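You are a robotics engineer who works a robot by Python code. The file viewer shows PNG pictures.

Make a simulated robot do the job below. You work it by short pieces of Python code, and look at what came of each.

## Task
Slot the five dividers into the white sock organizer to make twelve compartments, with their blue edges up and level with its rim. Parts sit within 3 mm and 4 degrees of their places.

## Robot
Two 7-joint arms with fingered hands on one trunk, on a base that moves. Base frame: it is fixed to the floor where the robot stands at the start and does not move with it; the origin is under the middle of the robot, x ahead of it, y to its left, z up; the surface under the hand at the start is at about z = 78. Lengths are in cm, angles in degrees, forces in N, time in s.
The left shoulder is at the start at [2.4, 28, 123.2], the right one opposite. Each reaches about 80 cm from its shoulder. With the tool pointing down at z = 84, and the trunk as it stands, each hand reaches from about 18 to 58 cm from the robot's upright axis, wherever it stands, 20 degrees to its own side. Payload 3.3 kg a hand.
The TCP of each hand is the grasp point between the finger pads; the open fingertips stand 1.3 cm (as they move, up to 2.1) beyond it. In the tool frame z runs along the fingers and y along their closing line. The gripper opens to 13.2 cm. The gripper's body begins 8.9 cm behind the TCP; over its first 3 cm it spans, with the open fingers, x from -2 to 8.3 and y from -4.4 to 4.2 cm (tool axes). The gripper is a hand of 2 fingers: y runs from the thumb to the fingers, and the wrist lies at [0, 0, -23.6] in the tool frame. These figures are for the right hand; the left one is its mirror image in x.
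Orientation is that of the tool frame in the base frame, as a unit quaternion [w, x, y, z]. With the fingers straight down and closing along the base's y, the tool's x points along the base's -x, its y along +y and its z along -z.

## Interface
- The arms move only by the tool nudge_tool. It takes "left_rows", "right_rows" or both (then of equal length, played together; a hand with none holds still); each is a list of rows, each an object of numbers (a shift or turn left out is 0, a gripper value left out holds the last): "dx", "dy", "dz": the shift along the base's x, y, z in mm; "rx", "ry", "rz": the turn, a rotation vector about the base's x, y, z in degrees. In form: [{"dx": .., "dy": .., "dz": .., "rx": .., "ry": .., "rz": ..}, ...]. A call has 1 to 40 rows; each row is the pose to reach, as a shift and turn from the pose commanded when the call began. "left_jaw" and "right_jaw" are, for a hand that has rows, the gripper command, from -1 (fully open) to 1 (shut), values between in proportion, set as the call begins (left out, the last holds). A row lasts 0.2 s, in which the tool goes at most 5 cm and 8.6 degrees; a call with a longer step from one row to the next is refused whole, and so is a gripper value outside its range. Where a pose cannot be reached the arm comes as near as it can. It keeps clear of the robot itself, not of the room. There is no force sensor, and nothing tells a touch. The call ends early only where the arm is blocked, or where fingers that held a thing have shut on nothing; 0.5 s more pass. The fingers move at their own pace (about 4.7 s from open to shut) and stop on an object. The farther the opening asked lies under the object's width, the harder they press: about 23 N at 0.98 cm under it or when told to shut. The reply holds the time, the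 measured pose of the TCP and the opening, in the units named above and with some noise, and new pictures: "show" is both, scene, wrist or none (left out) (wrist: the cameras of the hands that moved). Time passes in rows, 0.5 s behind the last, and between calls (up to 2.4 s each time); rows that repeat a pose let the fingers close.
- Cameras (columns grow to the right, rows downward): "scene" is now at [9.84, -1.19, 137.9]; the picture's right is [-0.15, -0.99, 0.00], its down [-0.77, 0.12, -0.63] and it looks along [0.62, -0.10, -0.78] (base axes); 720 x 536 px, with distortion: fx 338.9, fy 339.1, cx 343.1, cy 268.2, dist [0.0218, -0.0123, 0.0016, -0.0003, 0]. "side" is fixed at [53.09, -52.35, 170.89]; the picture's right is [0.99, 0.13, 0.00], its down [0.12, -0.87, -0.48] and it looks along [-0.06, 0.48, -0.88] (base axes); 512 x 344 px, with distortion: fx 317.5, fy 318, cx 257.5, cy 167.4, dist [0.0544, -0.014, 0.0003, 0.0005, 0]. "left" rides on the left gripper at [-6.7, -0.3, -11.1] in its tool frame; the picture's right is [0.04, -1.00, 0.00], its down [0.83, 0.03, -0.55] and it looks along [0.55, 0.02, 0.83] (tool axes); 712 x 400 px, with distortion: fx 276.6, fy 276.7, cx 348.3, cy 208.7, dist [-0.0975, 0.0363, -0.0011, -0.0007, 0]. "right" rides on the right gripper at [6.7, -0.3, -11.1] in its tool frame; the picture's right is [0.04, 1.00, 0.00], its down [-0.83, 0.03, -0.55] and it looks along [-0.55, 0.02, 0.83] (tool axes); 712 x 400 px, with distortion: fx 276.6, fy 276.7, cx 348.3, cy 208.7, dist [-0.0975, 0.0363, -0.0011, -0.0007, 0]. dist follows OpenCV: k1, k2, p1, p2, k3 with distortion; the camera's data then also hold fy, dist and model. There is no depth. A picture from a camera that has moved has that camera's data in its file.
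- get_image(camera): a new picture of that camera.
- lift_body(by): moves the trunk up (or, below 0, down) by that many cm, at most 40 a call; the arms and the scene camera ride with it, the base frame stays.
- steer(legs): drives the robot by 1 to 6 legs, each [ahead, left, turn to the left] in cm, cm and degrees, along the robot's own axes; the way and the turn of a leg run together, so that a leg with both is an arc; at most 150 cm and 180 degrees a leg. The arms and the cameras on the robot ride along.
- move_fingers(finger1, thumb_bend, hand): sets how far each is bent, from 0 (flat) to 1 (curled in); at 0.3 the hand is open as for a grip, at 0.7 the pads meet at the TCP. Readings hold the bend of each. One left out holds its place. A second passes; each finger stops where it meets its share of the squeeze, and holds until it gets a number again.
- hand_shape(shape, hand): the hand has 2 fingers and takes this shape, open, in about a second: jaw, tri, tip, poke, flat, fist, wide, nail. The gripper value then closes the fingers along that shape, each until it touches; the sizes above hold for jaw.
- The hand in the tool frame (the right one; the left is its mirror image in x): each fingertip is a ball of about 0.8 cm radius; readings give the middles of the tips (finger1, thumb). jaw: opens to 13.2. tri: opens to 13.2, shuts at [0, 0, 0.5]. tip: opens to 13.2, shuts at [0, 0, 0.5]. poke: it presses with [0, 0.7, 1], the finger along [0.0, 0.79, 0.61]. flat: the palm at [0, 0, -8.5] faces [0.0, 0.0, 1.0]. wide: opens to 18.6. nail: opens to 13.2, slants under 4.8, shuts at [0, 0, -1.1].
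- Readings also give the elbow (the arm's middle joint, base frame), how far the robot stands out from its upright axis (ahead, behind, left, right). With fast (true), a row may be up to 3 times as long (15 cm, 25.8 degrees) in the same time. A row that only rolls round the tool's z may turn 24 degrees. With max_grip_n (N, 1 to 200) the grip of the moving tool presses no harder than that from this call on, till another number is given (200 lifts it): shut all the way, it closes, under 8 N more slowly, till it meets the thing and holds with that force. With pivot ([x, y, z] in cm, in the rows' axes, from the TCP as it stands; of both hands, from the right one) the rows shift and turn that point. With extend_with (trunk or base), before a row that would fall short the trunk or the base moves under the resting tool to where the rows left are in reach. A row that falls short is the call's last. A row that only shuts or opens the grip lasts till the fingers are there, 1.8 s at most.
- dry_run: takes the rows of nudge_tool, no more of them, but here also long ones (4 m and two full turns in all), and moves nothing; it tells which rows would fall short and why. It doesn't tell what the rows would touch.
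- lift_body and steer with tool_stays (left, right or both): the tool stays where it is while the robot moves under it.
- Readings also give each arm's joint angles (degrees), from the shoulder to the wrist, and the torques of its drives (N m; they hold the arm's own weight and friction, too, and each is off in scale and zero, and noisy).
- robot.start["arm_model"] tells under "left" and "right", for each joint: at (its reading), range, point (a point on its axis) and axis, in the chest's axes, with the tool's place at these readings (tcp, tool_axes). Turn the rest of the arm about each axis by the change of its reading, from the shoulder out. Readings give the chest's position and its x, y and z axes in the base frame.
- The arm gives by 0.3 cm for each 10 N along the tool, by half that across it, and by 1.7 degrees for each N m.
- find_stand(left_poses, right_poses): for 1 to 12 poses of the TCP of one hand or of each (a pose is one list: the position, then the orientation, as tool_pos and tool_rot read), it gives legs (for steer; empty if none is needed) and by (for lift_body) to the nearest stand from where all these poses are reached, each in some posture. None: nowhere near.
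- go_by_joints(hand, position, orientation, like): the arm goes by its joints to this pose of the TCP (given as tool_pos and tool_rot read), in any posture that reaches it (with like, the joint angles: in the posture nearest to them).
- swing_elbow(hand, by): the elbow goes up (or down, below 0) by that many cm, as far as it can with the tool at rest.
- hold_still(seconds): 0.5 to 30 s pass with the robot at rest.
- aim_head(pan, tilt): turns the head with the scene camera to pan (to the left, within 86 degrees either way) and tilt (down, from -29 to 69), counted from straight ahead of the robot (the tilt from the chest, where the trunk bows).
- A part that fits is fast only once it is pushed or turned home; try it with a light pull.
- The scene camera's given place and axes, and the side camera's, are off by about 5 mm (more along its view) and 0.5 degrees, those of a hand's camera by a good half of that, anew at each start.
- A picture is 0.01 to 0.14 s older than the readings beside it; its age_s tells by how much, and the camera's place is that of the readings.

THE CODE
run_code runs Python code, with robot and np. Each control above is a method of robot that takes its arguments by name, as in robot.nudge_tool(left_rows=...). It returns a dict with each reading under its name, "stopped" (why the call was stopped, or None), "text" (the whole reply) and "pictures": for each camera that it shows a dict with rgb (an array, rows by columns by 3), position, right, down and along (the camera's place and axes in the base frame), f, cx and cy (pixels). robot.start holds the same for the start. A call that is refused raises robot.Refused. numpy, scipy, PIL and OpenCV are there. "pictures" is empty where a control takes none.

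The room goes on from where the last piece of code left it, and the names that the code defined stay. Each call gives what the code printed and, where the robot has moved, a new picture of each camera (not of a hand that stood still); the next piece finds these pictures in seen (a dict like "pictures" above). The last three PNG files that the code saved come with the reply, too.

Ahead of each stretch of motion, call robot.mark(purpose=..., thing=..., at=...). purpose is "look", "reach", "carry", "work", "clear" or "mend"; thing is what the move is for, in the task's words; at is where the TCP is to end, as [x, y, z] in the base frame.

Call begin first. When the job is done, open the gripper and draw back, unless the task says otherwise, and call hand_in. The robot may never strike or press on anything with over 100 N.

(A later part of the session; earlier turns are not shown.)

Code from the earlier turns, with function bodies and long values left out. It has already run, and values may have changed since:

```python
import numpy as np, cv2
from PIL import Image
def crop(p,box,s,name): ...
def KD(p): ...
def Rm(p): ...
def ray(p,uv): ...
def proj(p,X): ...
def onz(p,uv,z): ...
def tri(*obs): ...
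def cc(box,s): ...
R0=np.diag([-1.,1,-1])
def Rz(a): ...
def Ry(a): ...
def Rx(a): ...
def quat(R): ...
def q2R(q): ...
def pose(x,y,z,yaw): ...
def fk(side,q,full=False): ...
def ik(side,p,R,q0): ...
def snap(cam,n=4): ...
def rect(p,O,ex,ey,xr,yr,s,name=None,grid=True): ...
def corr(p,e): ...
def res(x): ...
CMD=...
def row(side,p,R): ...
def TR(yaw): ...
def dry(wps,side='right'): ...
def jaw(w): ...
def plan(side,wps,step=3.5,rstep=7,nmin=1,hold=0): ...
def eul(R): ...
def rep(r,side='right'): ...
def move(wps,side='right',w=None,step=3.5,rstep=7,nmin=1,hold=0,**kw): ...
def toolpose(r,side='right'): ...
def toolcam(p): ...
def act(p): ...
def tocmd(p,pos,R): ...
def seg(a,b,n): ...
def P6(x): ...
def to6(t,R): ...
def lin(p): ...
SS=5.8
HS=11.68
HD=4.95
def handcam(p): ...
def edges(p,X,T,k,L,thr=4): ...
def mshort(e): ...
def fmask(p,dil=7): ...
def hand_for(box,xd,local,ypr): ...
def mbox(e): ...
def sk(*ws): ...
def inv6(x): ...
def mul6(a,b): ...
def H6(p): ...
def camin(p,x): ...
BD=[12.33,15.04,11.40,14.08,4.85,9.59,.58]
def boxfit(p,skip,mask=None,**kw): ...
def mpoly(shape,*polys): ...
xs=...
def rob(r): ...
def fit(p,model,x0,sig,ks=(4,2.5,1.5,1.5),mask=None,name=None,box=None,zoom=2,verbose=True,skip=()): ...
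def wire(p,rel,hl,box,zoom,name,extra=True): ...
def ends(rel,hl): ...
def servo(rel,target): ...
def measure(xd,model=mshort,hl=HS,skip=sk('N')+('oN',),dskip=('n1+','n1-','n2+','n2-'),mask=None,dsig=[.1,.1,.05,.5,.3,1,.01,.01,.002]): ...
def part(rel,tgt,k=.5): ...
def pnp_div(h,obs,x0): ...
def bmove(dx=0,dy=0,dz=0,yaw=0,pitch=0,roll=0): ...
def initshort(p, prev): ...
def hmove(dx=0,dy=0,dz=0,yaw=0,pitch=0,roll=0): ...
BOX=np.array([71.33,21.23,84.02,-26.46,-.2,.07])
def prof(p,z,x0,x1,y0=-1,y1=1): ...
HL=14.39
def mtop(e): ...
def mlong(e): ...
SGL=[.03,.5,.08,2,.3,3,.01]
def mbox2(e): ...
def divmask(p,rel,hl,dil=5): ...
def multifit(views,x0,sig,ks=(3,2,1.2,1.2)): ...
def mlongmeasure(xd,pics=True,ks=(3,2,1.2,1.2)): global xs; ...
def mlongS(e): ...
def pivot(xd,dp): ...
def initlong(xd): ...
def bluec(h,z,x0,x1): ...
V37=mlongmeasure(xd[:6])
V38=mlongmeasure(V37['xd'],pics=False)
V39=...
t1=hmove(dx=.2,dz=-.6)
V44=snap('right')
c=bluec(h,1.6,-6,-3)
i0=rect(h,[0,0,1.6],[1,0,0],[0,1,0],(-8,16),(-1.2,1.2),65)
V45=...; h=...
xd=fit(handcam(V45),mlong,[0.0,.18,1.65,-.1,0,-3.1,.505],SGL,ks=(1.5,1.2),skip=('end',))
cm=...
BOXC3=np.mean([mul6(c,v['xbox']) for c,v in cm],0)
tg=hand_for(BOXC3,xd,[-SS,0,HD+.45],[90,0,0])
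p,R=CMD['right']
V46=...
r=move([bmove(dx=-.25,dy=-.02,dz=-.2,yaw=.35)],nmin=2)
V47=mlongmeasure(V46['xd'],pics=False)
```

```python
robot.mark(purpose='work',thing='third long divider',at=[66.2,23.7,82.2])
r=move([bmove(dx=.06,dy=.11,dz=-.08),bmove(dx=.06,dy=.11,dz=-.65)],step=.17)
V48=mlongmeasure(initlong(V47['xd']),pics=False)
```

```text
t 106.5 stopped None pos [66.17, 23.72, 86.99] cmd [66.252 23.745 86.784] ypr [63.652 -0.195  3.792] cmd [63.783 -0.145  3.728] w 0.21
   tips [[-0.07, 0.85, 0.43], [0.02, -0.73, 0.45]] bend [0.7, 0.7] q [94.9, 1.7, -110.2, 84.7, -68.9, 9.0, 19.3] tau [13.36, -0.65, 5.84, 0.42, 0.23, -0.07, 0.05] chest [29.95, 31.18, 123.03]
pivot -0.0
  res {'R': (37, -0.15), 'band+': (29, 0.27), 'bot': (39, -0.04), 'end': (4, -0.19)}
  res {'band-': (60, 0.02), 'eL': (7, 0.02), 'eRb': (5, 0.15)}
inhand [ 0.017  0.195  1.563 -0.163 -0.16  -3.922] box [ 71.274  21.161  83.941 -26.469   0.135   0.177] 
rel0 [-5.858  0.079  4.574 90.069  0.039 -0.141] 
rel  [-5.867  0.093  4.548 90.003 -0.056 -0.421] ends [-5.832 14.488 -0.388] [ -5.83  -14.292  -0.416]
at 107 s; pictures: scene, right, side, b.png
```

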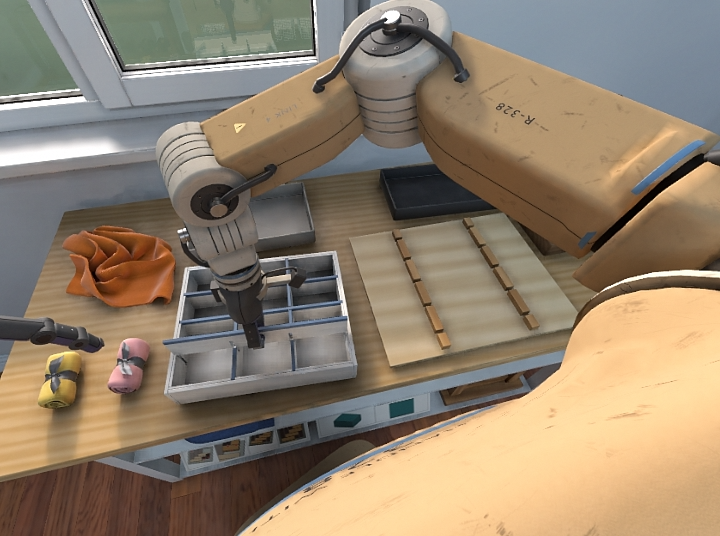

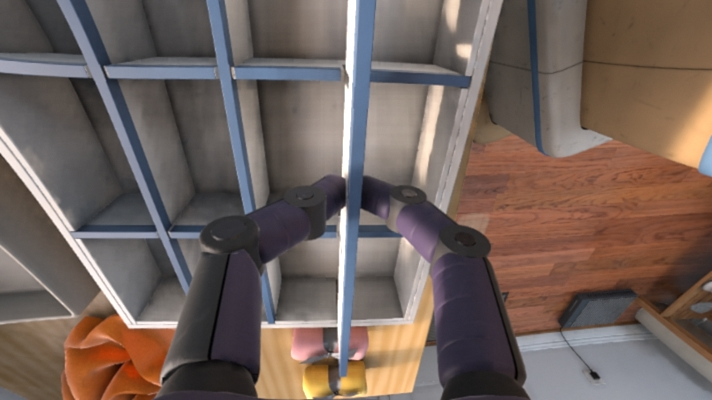

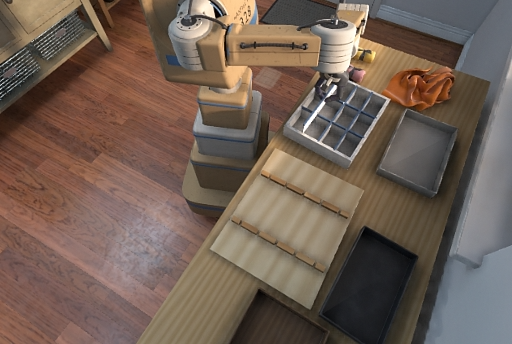

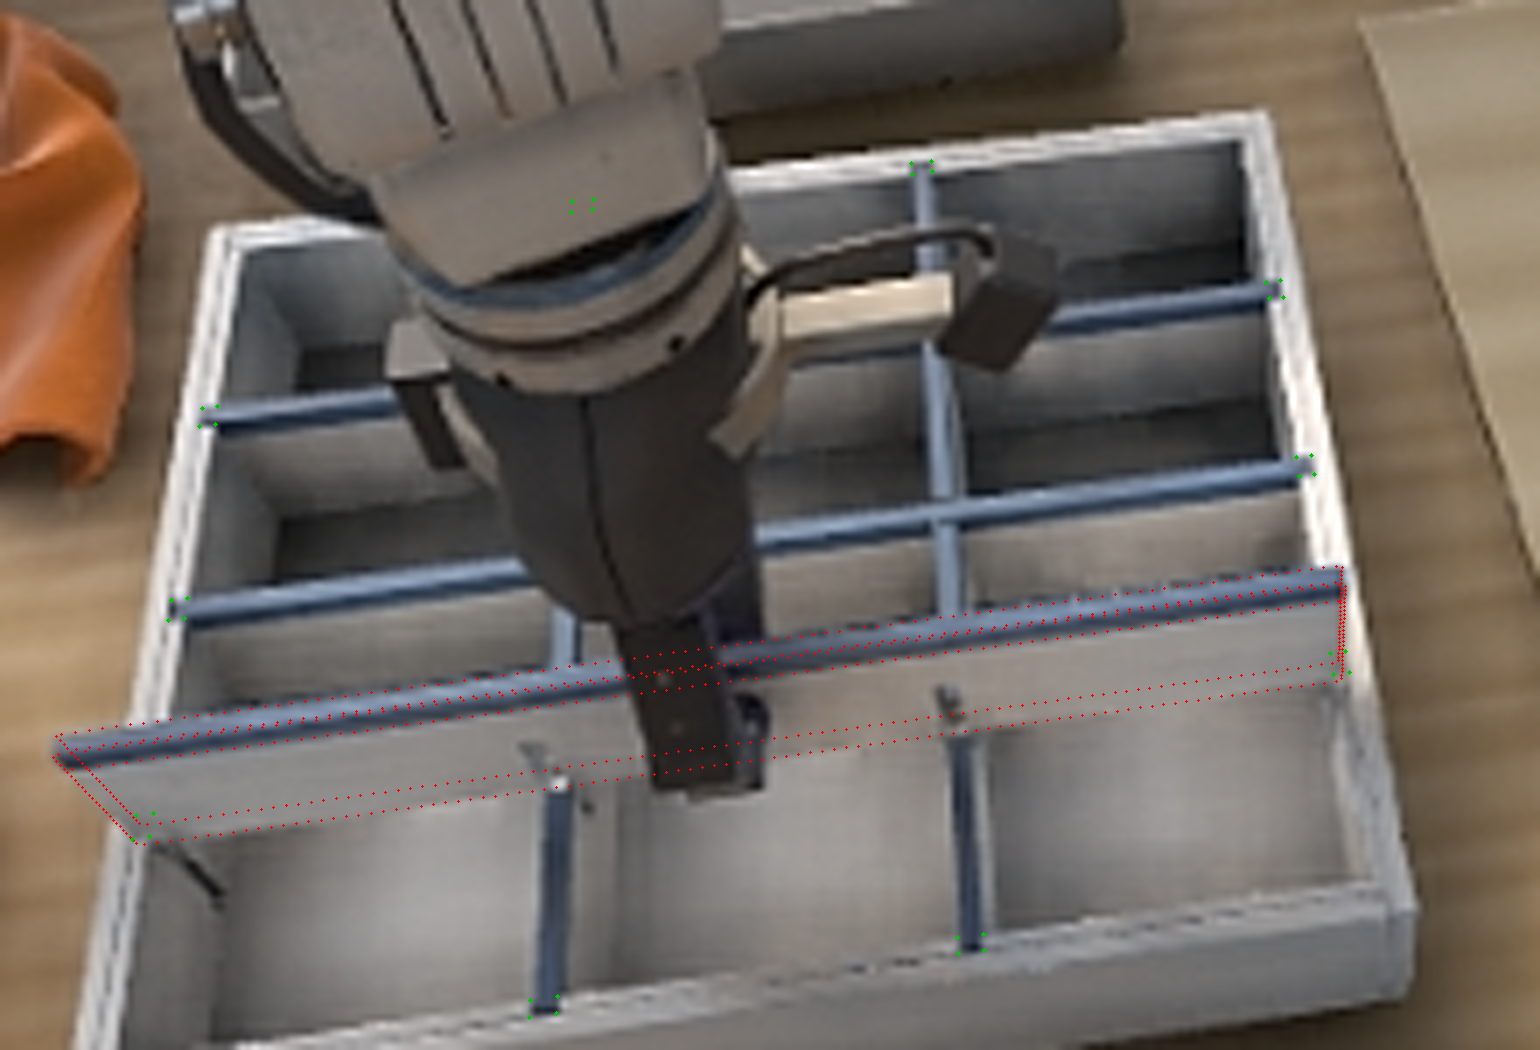

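```python
r=move([bmove(dx=.02,dy=-.05,dz=-.15),bmove(dx=.02,dy=-.05,dz=-1.1)],step=.33)
V49=mlongmeasure(initlong(V48['xd']),pics=False)
```

```text
t 107.7 stopped None pos [66.21, 23.56, 85.84] cmd [66.248 23.691 85.684] ypr [63.652 -0.195  3.792] cmd [63.783 -0.145  3.728] w 0.21
   tips [[-0.07, 0.85, 0.43], [0.02, -0.73, 0.45]] bend [0.7, 0.7] q [93.5, 1.6, -111.1, 83.6, -68.0, 8.1, 18.6] tau [12.66, -0.19, 4.64, 0.8, -0.51, -0.04, 0.08] chest [29.97, 31.23, 123.03]
pivot 1.8
  res {'R': (35, -0.16), 'band+': (29, 0.12), 'bot': (38, -0.03), 'end': (1, -1.21)}
  res {'band-': (60, 0.0), 'eL': (8, -0.16), 'eRb': (5, 0.16)}
inhand [ 0.091  0.183  1.575 -0.344  3.217 -3.528] box [ 71.355  21.113  83.962 -26.4     0.074   0.144] 
rel0 [-5.805  0.163  3.416 90.045  1.752 -0.4  ] 
rel  [-5.793  0.172  3.429 89.96   3.337  0.003] ends [-5.783 14.249 -2.35 ] [ -5.803 -14.482  -0.675]
at 108 s; pictures: scene, right, side, b.png
```

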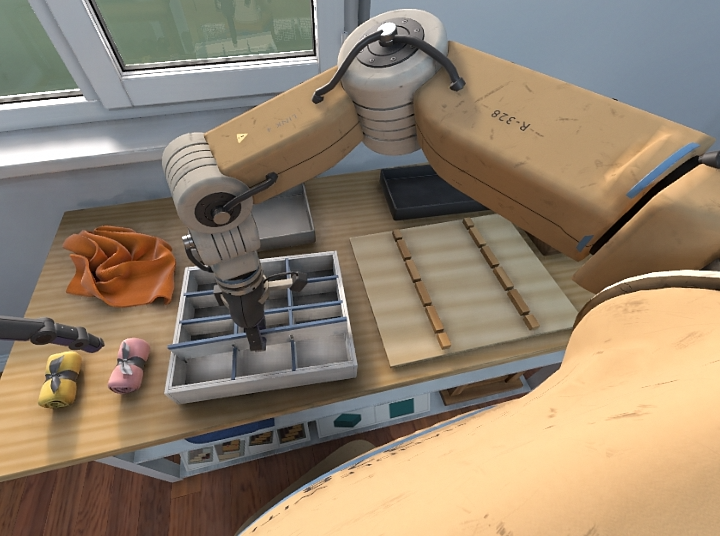

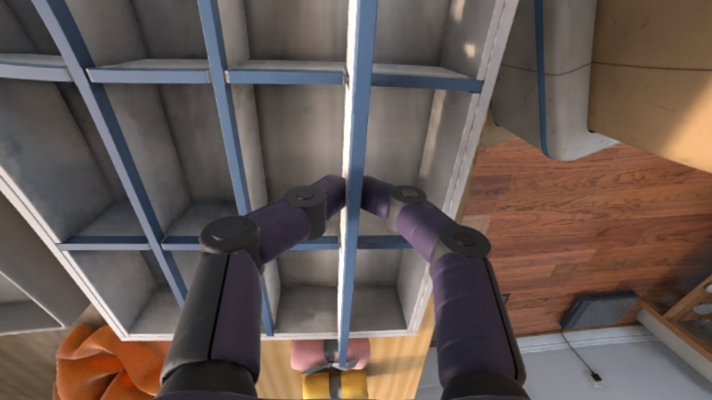

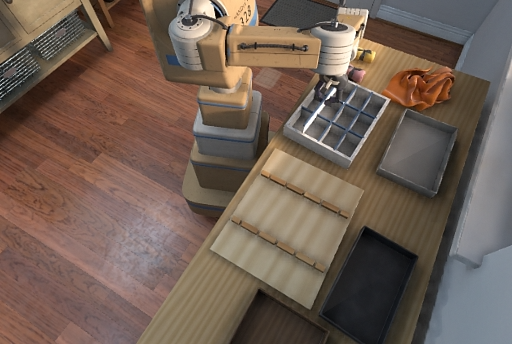

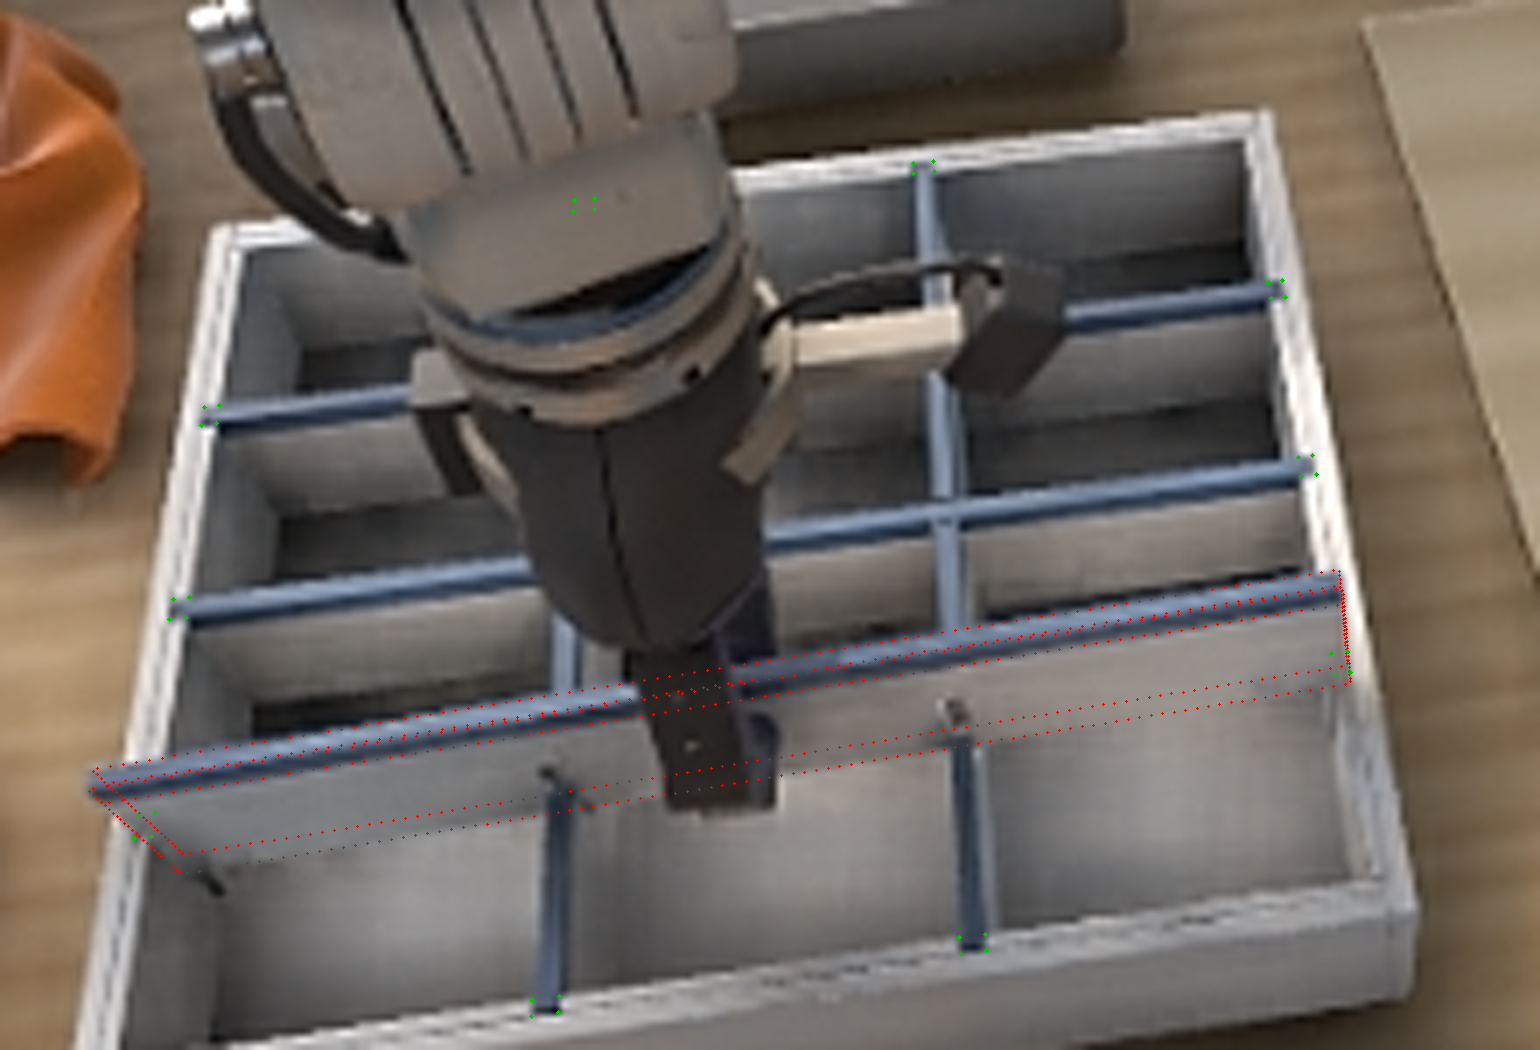

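```python
r=move([hmove(dx=.08,dz=-.08,pitch=-.3),hmove(dx=.07,dz=-.9,pitch=-.6)],step=.3)
V50=mlongmeasure(pivot(V49['xd'],-2.5),pics=False,ks=(5,3,2,1.2))
```

```text
t 109.0 stopped None pos [66.08, 23.53, 84.77] cmd [66.279 23.754 84.784] ypr [63.737 -0.587  3.548] cmd [63.783 -0.745  3.728] w 0.21
   tips [[-0.07, 0.85, 0.43], [0.02, -0.73, 0.45]] bend [0.7, 0.7] q [93.5, 1.5, -113.2, 84.2, -65.4, 7.8, 19.2] tau [13.32, 0.12, 5.93, 0.48, 0.18, -0.17, 0.05] chest [30.02, 31.22, 122.98]
  res {'R': (36, -0.22), 'band+': (28, 0.23), 'bot': (39, -0.05), 'end': (4, -0.55)}
  res {'band-': (60, 0.05), 'eL': (8, -0.05), 'eRb': (5, 0.27)}
inhand [-0.013  0.18   1.625 -0.157 -0.072 -3.474] box [ 71.348  21.126  83.968 -26.426   0.127   0.129] 
rel0 [-5.872 -0.005  2.504 89.816  0.369 -0.055] 
rel  [-5.866 -0.018  2.551 89.955 -0.43  -0.017] ends [-5.853 14.409 -2.291] [ -5.875 -14.371  -2.507]
at 109 s; pictures: scene, right, side, b.png
```

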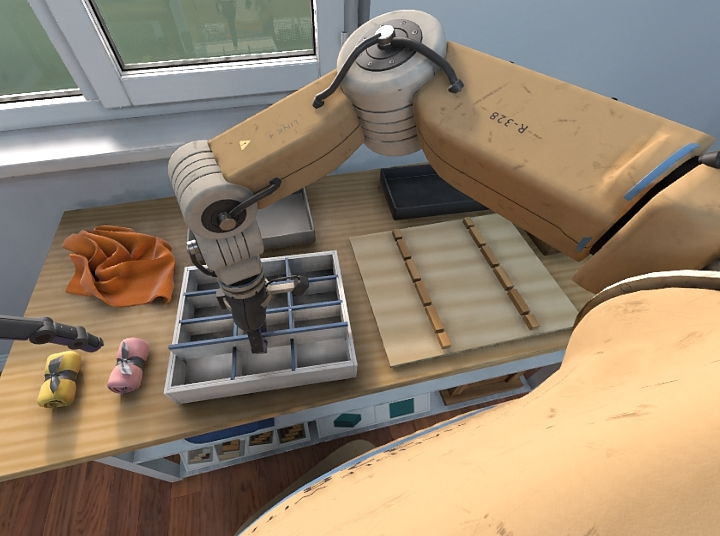

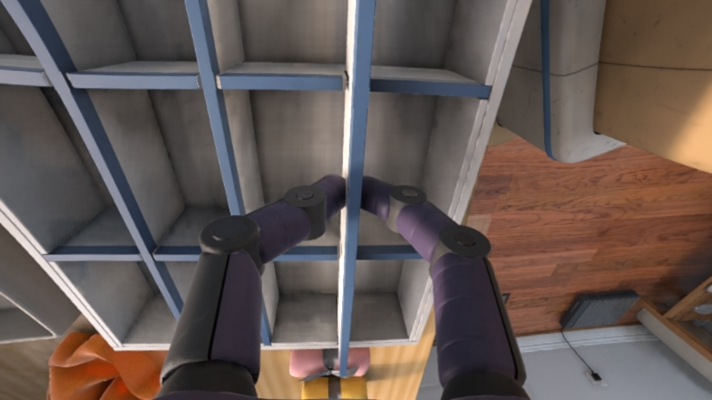

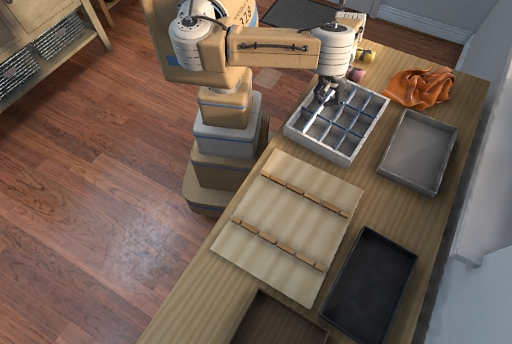

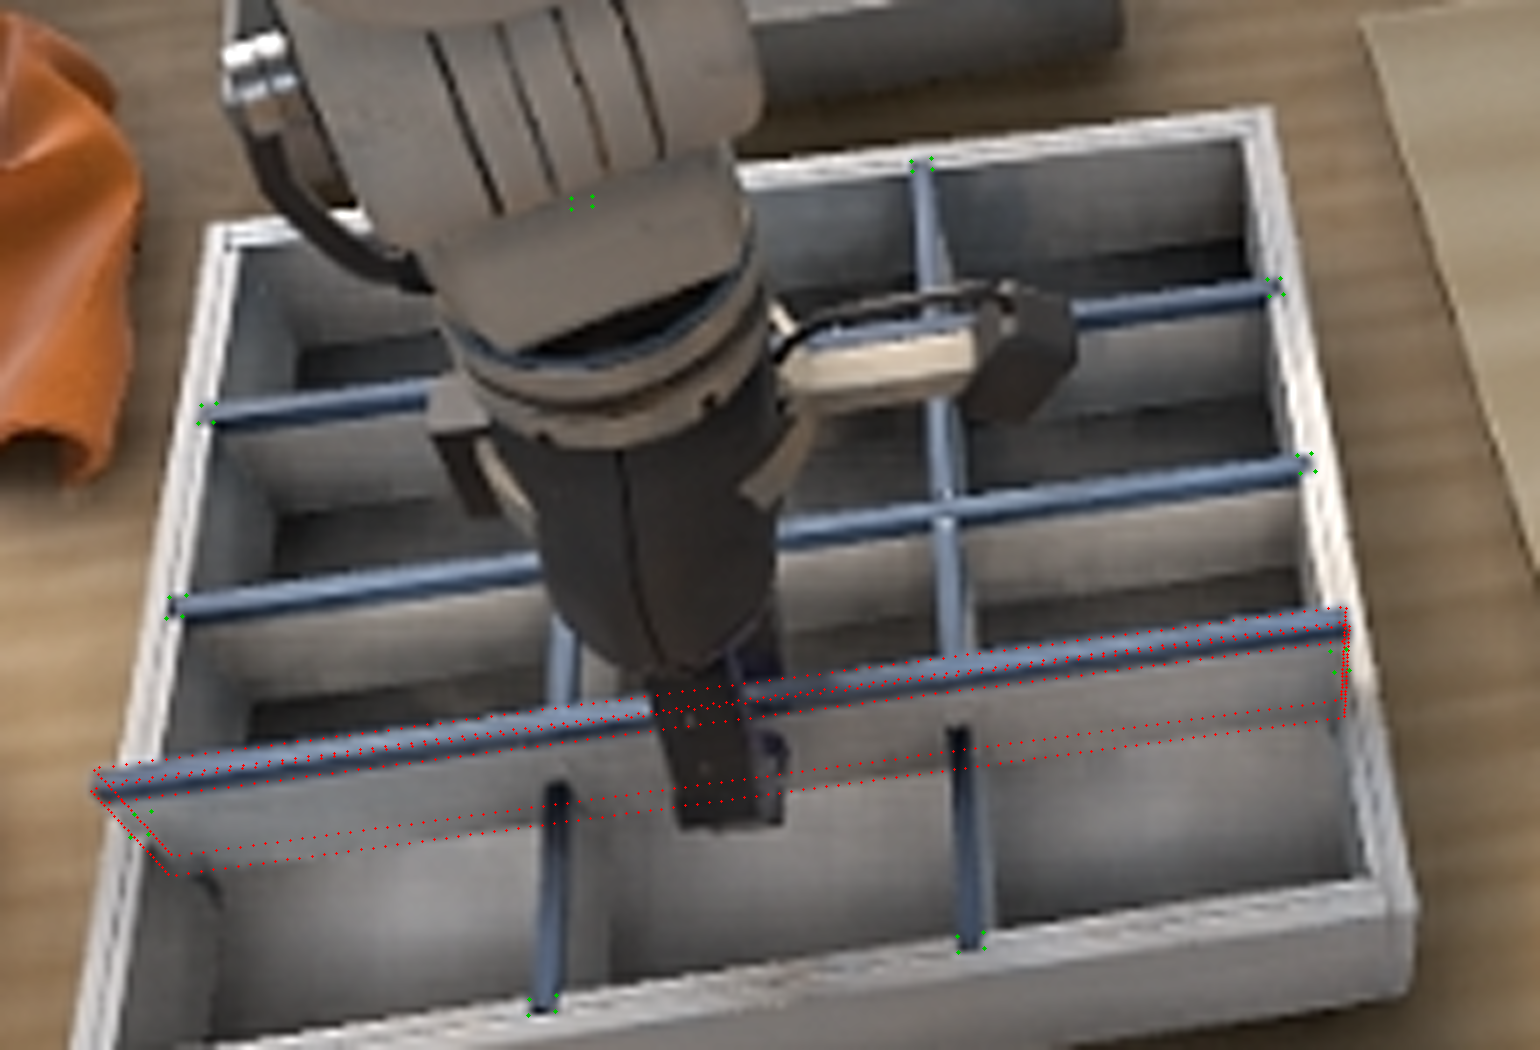

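```python
r=move([bmove(dx=.03,dz=-.8)],step=.3)
V51=mlongmeasure(V50['xd'],pics=False,ks=(5,3,2,1.2))
if abs(V51['rel'][4])<1.6 and V51['rel'][2]<1.95 and r['right_joint torques'][0]>11:
    r=move([hmove(dx=.02*V51['rel'][4],dz=-V51['rel'][2]-.1)],step=.5)
    V52=mlongmeasure(V51['xd'],pics=False)
```

```text
t 109.8 stopped None pos [66.22, 23.63, 84.13] cmd [66.306 23.741 83.984] ypr [63.638 -0.645  3.648] cmd [63.783 -0.745  3.728] w 0.21
   tips [[-0.07, 0.85, 0.43], [0.02, -0.73, 0.45]] bend [0.7, 0.7] q [92.5, 1.2, -113.8, 83.0, -64.8, 7.4, 18.5] tau [13.45, -0.32, 5.45, 0.31, 0.16, -0.44, 0.05] chest [30.01, 31.22, 122.98]
  res {'R': (37, -0.22), 'band+': (27, 0.29), 'bot': (33, -0.08), 'end': (4, -0.39)}
  res {'band-': (60, 0.08), 'eL': (8, 0.04), 'eRb': (5, 0.25)}
inhand [-0.019  0.184  1.635 -0.144 -0.117 -3.468] box [ 71.256  21.182  83.927 -26.457   0.212   0.145] 
rel0 [-5.802  0.004  1.803 89.91  -0.406 -0.029] 
rel  [-5.806 -0.003  1.813 89.921 -0.451 -0.023] ends [-5.784 14.426 -3.023] [ -5.824 -14.353  -3.25 ]
t 110.9 stopped None pos [66.17, 23.52, 82.29] cmd [66.302 23.732 82.071] ypr [63.64  -0.584  3.55 ] cmd [63.783 -0.745  3.728] w 0.25
   tips [[-0.07, 0.85, 0.43], [0.02, -0.73, 0.45]] bend [0.7, 0.7] q [90.2, 0.5, -115.1, 80.9, -63.3, 6.2, 17.3] tau [12.23, 0.1, 5.19, 0.9, 0.2, -0.34, 0.1] chest [30.02, 31.21, 122.98]
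  res {'R': (36, -0.09), 'band+': (25, 0.26), 'bot': (29, -0.06), 'end': (4, 0.11)}
  res {'band-': (60, -0.05), 'eL': (4, 0.73), 'eRb': (5, -0.22)}
inhand [ 0.234  0.183  1.624 -0.146  0.54  -3.381] box [ 71.283  21.202  83.941 -26.47    0.119   0.101] 
rel0 [-5.801 -0.053  0.014 89.956 -0.465 -0.001] 
rel  [-5.801  0.2    0.005 89.993  0.191  0.086] ends [-5.807 14.573 -4.993] [ -5.81  -14.206  -4.897]
at 111 s; pictures: scene, right, side, b.png
```

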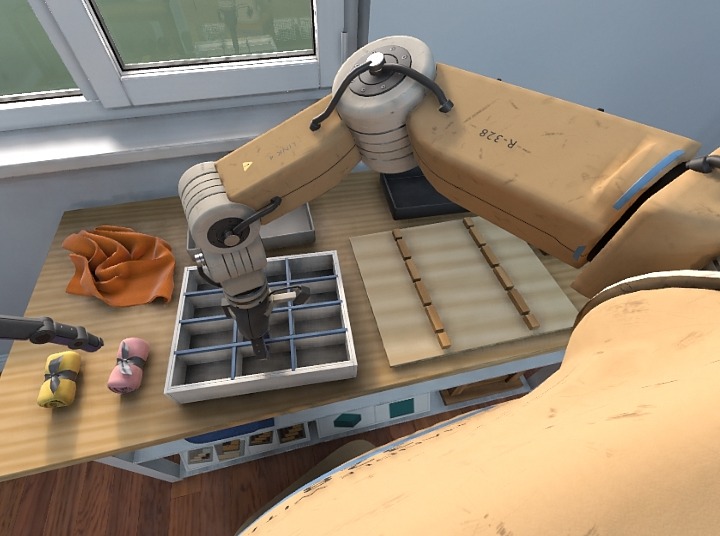

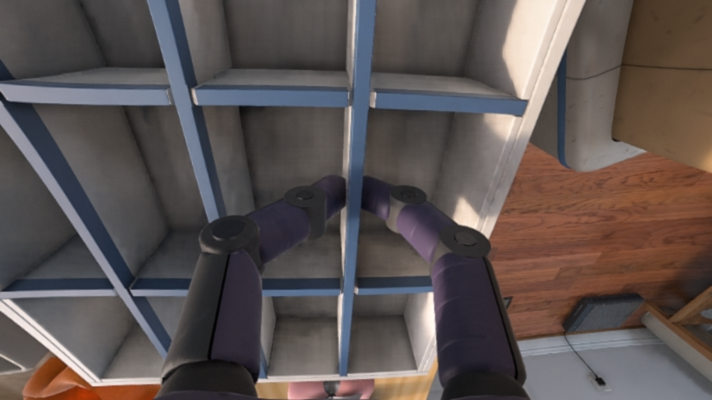

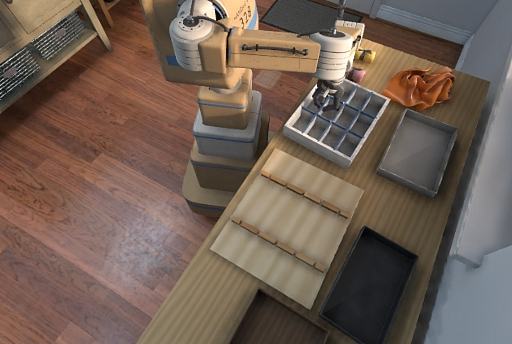

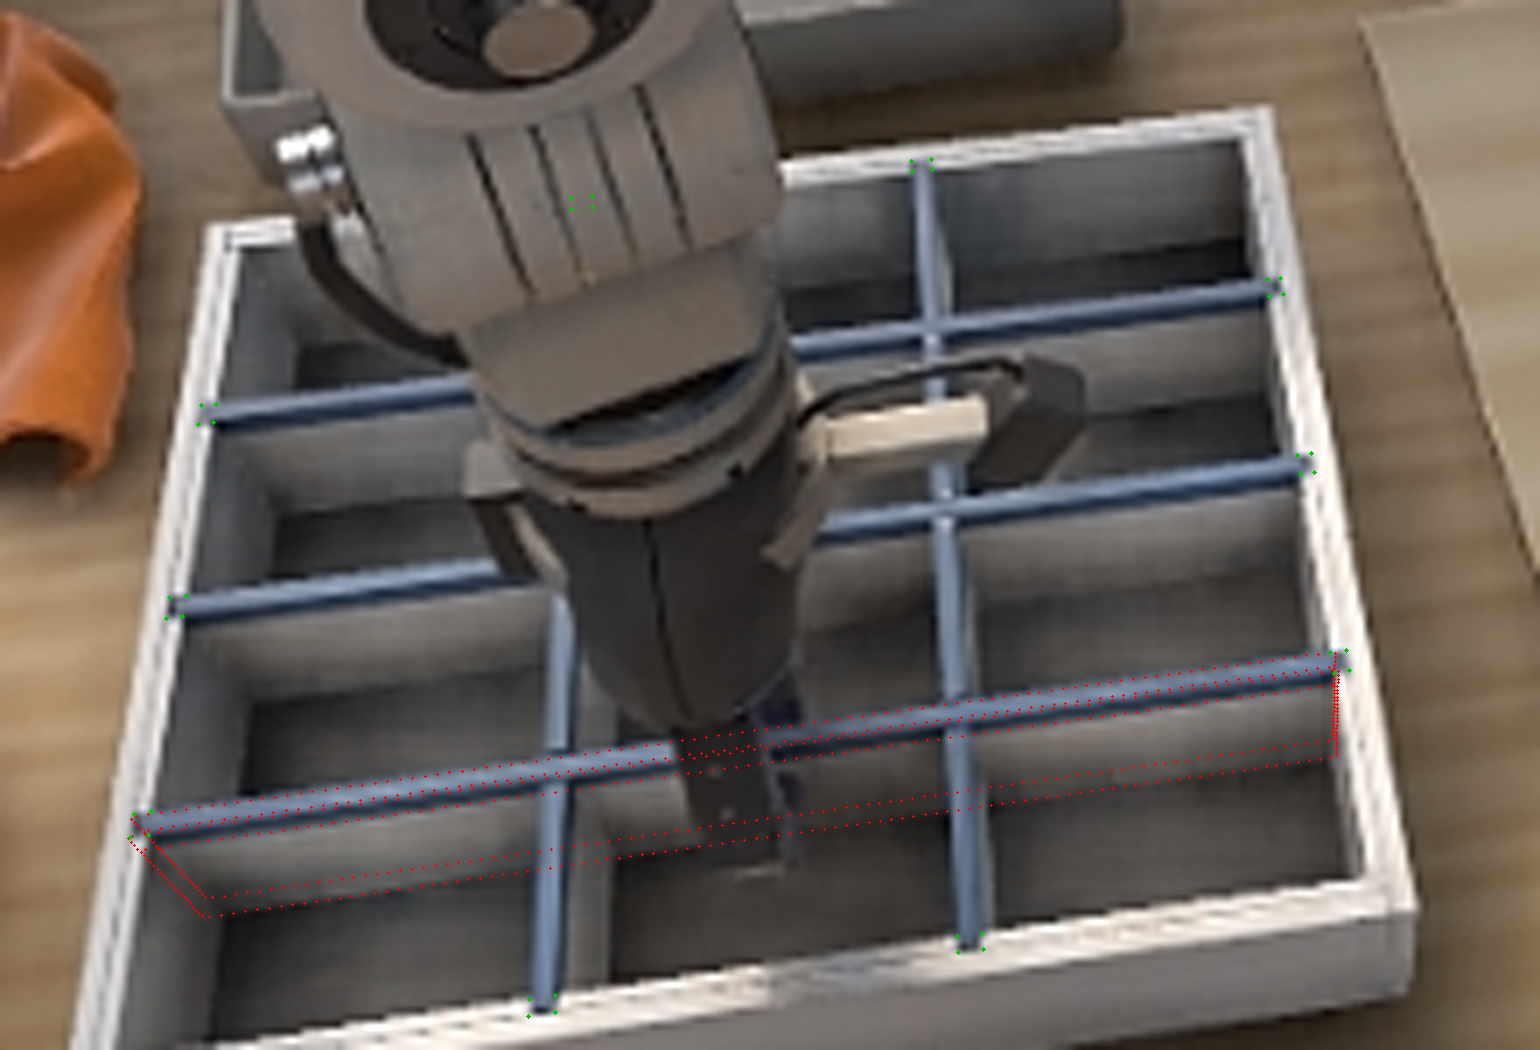

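```python
robot.mark(purpose='clear',thing='third long divider',at=[64.0,6.0,101.0])
r=move([bmove()],w=1.6)
p,R=CMD['right']
r=move([(p+[0,0,5.5],R)],step=1.8)
r=move([(p+[-.5,-4,11],R),([64,6,101],TR(63.6))],w=13.2,step=2.2)
VF=snap('right');VFs=snap('scene');VFl=snap('left')
crop(VFs,(155,240,375,410),6,'b.png');crop(VF,(200,40,500,330),5,'a.png');crop(VFl,(400,0,712,220),5,'c.png')
```

```text
t 111.9 stopped None pos [66.06, 23.49, 82.26] cmd [66.302 23.732 82.071] ypr [63.48  -0.602  3.805] cmd [63.783 -0.745  3.728] w 1.77
   tips [[0.03, 1.61, 0.55], [0.02, -1.57, 0.49]] bend [0.65, 0.65] q [90.1, 0.6, -115.2, 80.9, -63.3, 6.0, 17.3] tau [13.57, -0.61, 5.49, 0.91, 0.17, -0.17, 0.09] chest [30.02, 31.21, 122.98]
t 113.1 stopped None pos [66.19, 23.62, 87.59] cmd [66.302 23.732 87.571] ypr [63.638 -0.645  3.648] cmd [63.783 -0.745  3.728] w 1.82
   tips [[0.03, 1.61, 0.55], [0.02, -1.57, 0.49]] bend [0.65, 0.65] q [96.5, 2.5, -110.3, 86.5, -68.4, 9.7, 20.4] tau [13.38, -0.44, 5.62, 0.22, 0.14, -0.07, 0.03] chest [30.01, 31.21, 122.98]
t 116.4 stopped None pos [63.84, 5.73, 101.13] cmd [ 64.   6. 101.] ypr [63.5   -0.158  0.037] cmd [63.6  0.   0. ] w 13.19
   tips [[-0.04, 7.36, 0.54], [0.02, -7.4, 0.45]] bend [0.3, 0.3] q [126.2, 34.4, -118.1, 118.7, -70.0, 21.6, 17.1] tau [10.42, -2.42, 5.43, -0.74, 0.18, -0.2, 0.06] chest [29.94, 31.09, 123.06]
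at 116 s; pictures: scene, right, side, b.png, a.png, c.png
```

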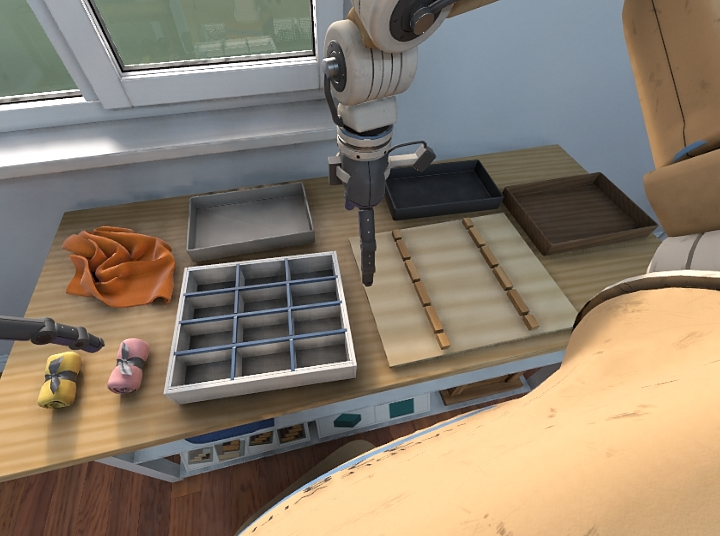

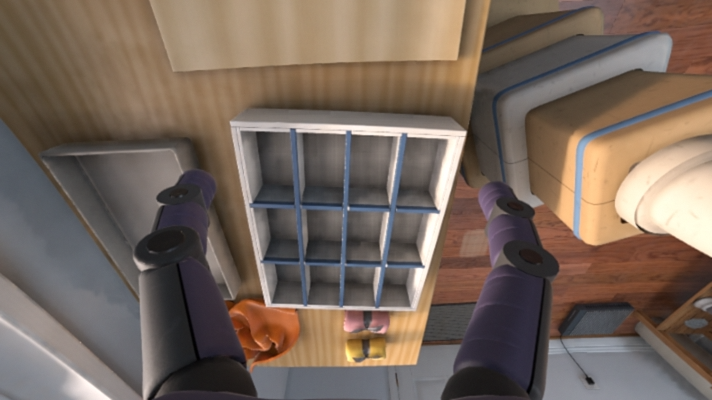

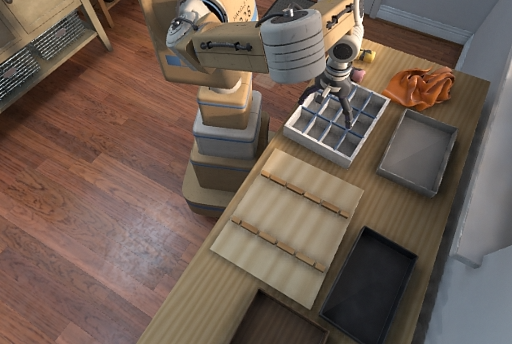

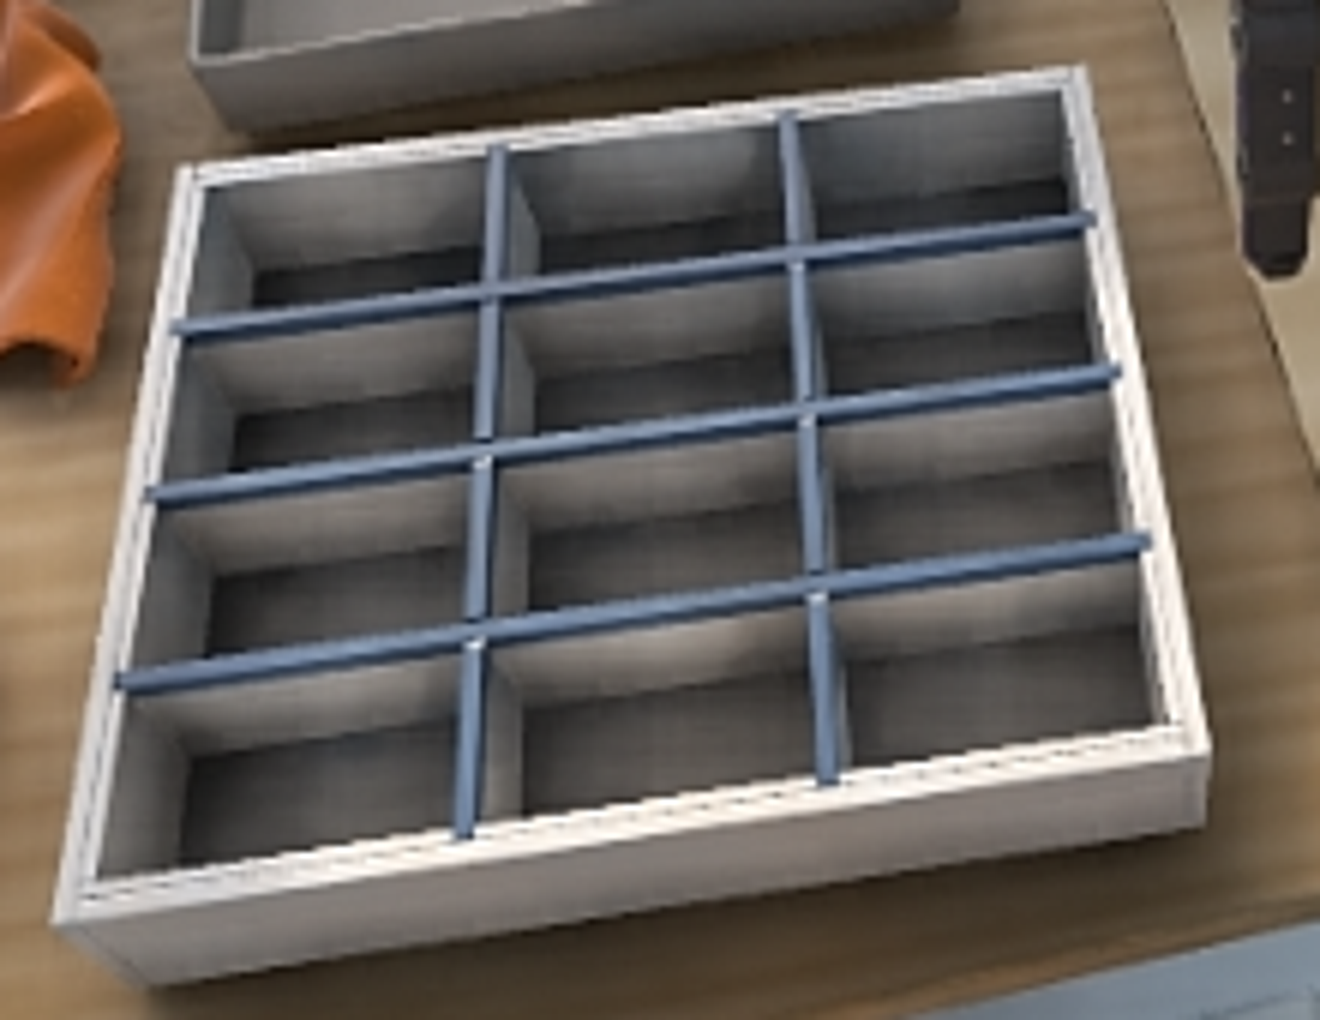

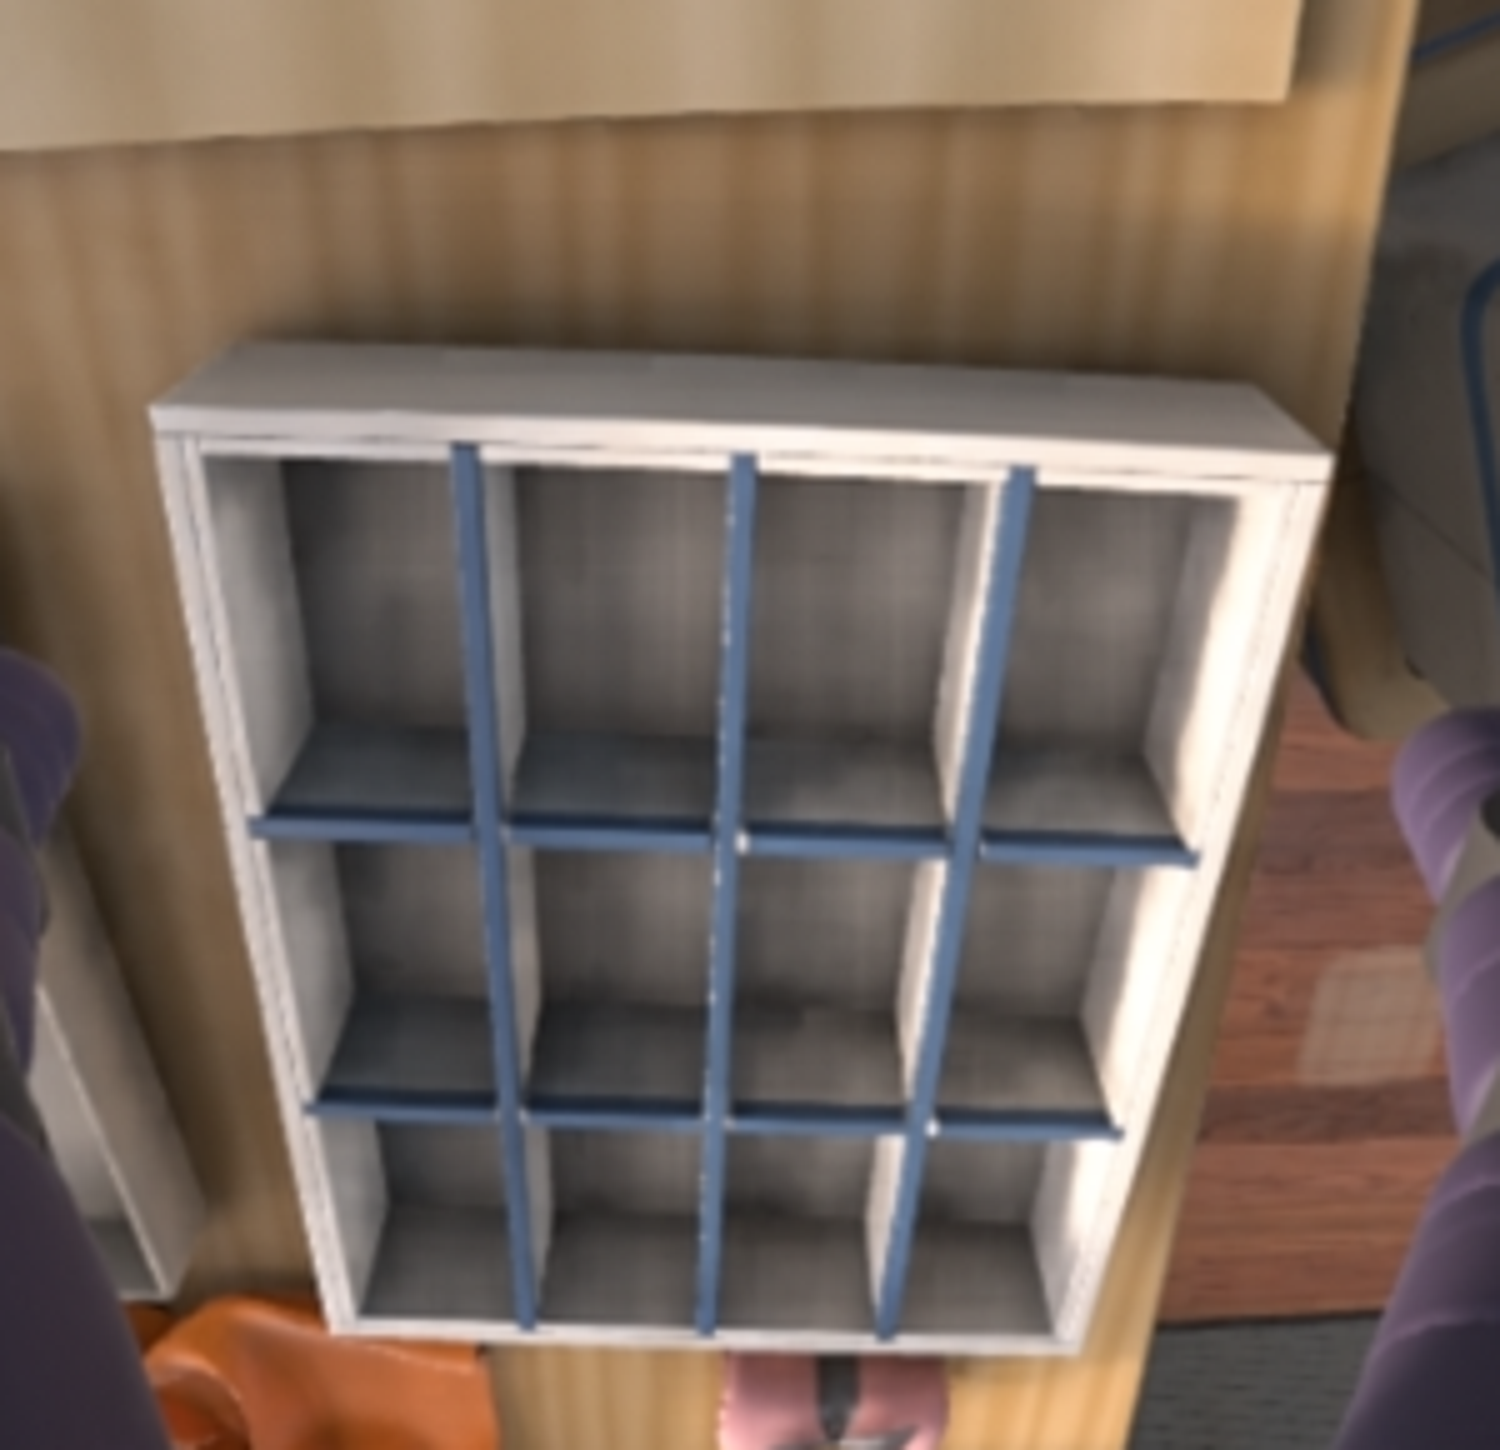

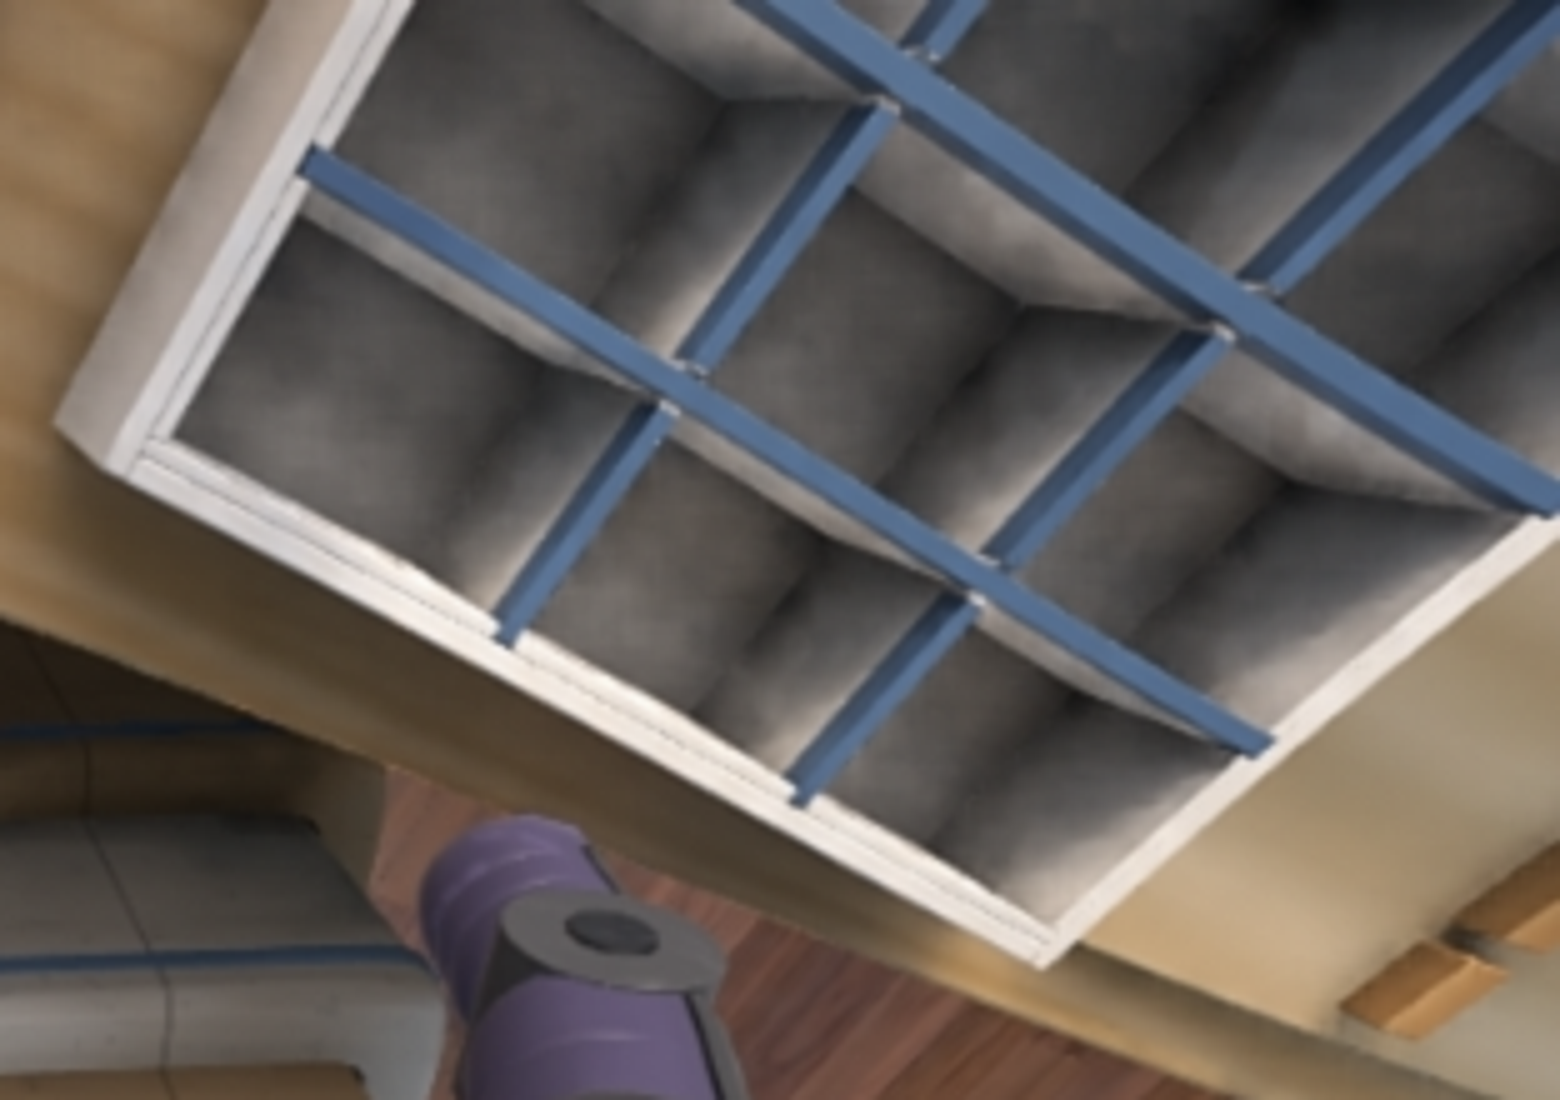

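```python
allsk=tuple(x for w in 'FNLR' for x in ('f'+w,'g'+w+'+','g'+w+'-'))
xr_=fit(VF,mbox,np.r_[BOX,BD],[1,1,1,2,.3,.3]+[.002]*7,ks=(3,1.5,1.2),skip=allsk+('oR','iN'))
xs_=fit(VFs,mbox,np.r_[xs[:6],BD],[.3,.3,.3,.3,.1,.1]+[.002]*7,ks=(3,1.5,1.2),skip=allsk+('iR',))
cr,cs=camin(VF,xr_),camin(VFs,xs_);print(xr_[:6])
J=cc((200,40),5);Q=cc((155,240),6)
E={'far L':(J(528,1331),Q(173,327),(SS,HL)),'far R':(J(463,443),Q(1094,216),(SS,-HL)),'mid L':(J(706,1335),Q(145,492),(0,HL)),'mid R':(J(744,455),Q(1120,369),(0,-HL)),
'near L':(J(885,1339),Q(115,680),(-SS,HL)),'near R':(J(1023,466),Q(1149,539),(-SS,-HL)),'s1 far':(J(305,1109),Q(499,145),(HS,4.775)),'s1 near':(J(1122,1134),Q(464,838),(-HS,4.775)),
's2 far':(J(248,828),Q(788,113),(HS,-4.775)),'s2 near':(J(1198,859),Q(828,784),(-HS,-4.775))}
for k,(a,b,n) in E.items():
    X,e=tri((cr,a),(cs,b));print(k,'offset mm',np.round((X-[*n,0])*10,1))
```

```text
res {'oF': (50, -0.03), 'iF': (30, 0.05), 'oN': (50, -0.0), 'oL': (50, -0.1), 'iL': (40, 0.12), 'iR': (40, -0.01)} mad 0.09
  res {'oF': (50, -0.01), 'iF': (30, 0.07), 'oN': (50, -0.03), 'iN': (30, 0.02), 'oL': (50, 0.05), 'iL': (40, -0.09), 'oR': (50, -0.0)} mad 0.08
[ 71.316  20.984  84.187 -26.464   0.039   0.012]
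far L offset mm [-0.3 -0.8  1.2]
far R offset mm [ 0.3 -0.5  0.8]
mid L offset mm [ 0.3 -0.1  0.3]
mid R offset mm [ 0.2 -0.2  0.1]
near L offset mm [-0.1 -0.1  0.1]
near R offset mm [ 0.1 -0.3 -0.5]
s1 far offset mm [-0.6 -0.8  0.7]
s1 near offset mm [ 0.  -0.2 -0. ]
s2 far offset mm [ 0.1 -0.2  0.4]
s2 near offset mm [ 0.  -0.  -0.2]
at 116 s; pictures: none, as the robot has not moved
```

Request:
hand_in()

```text
Handed in.
```

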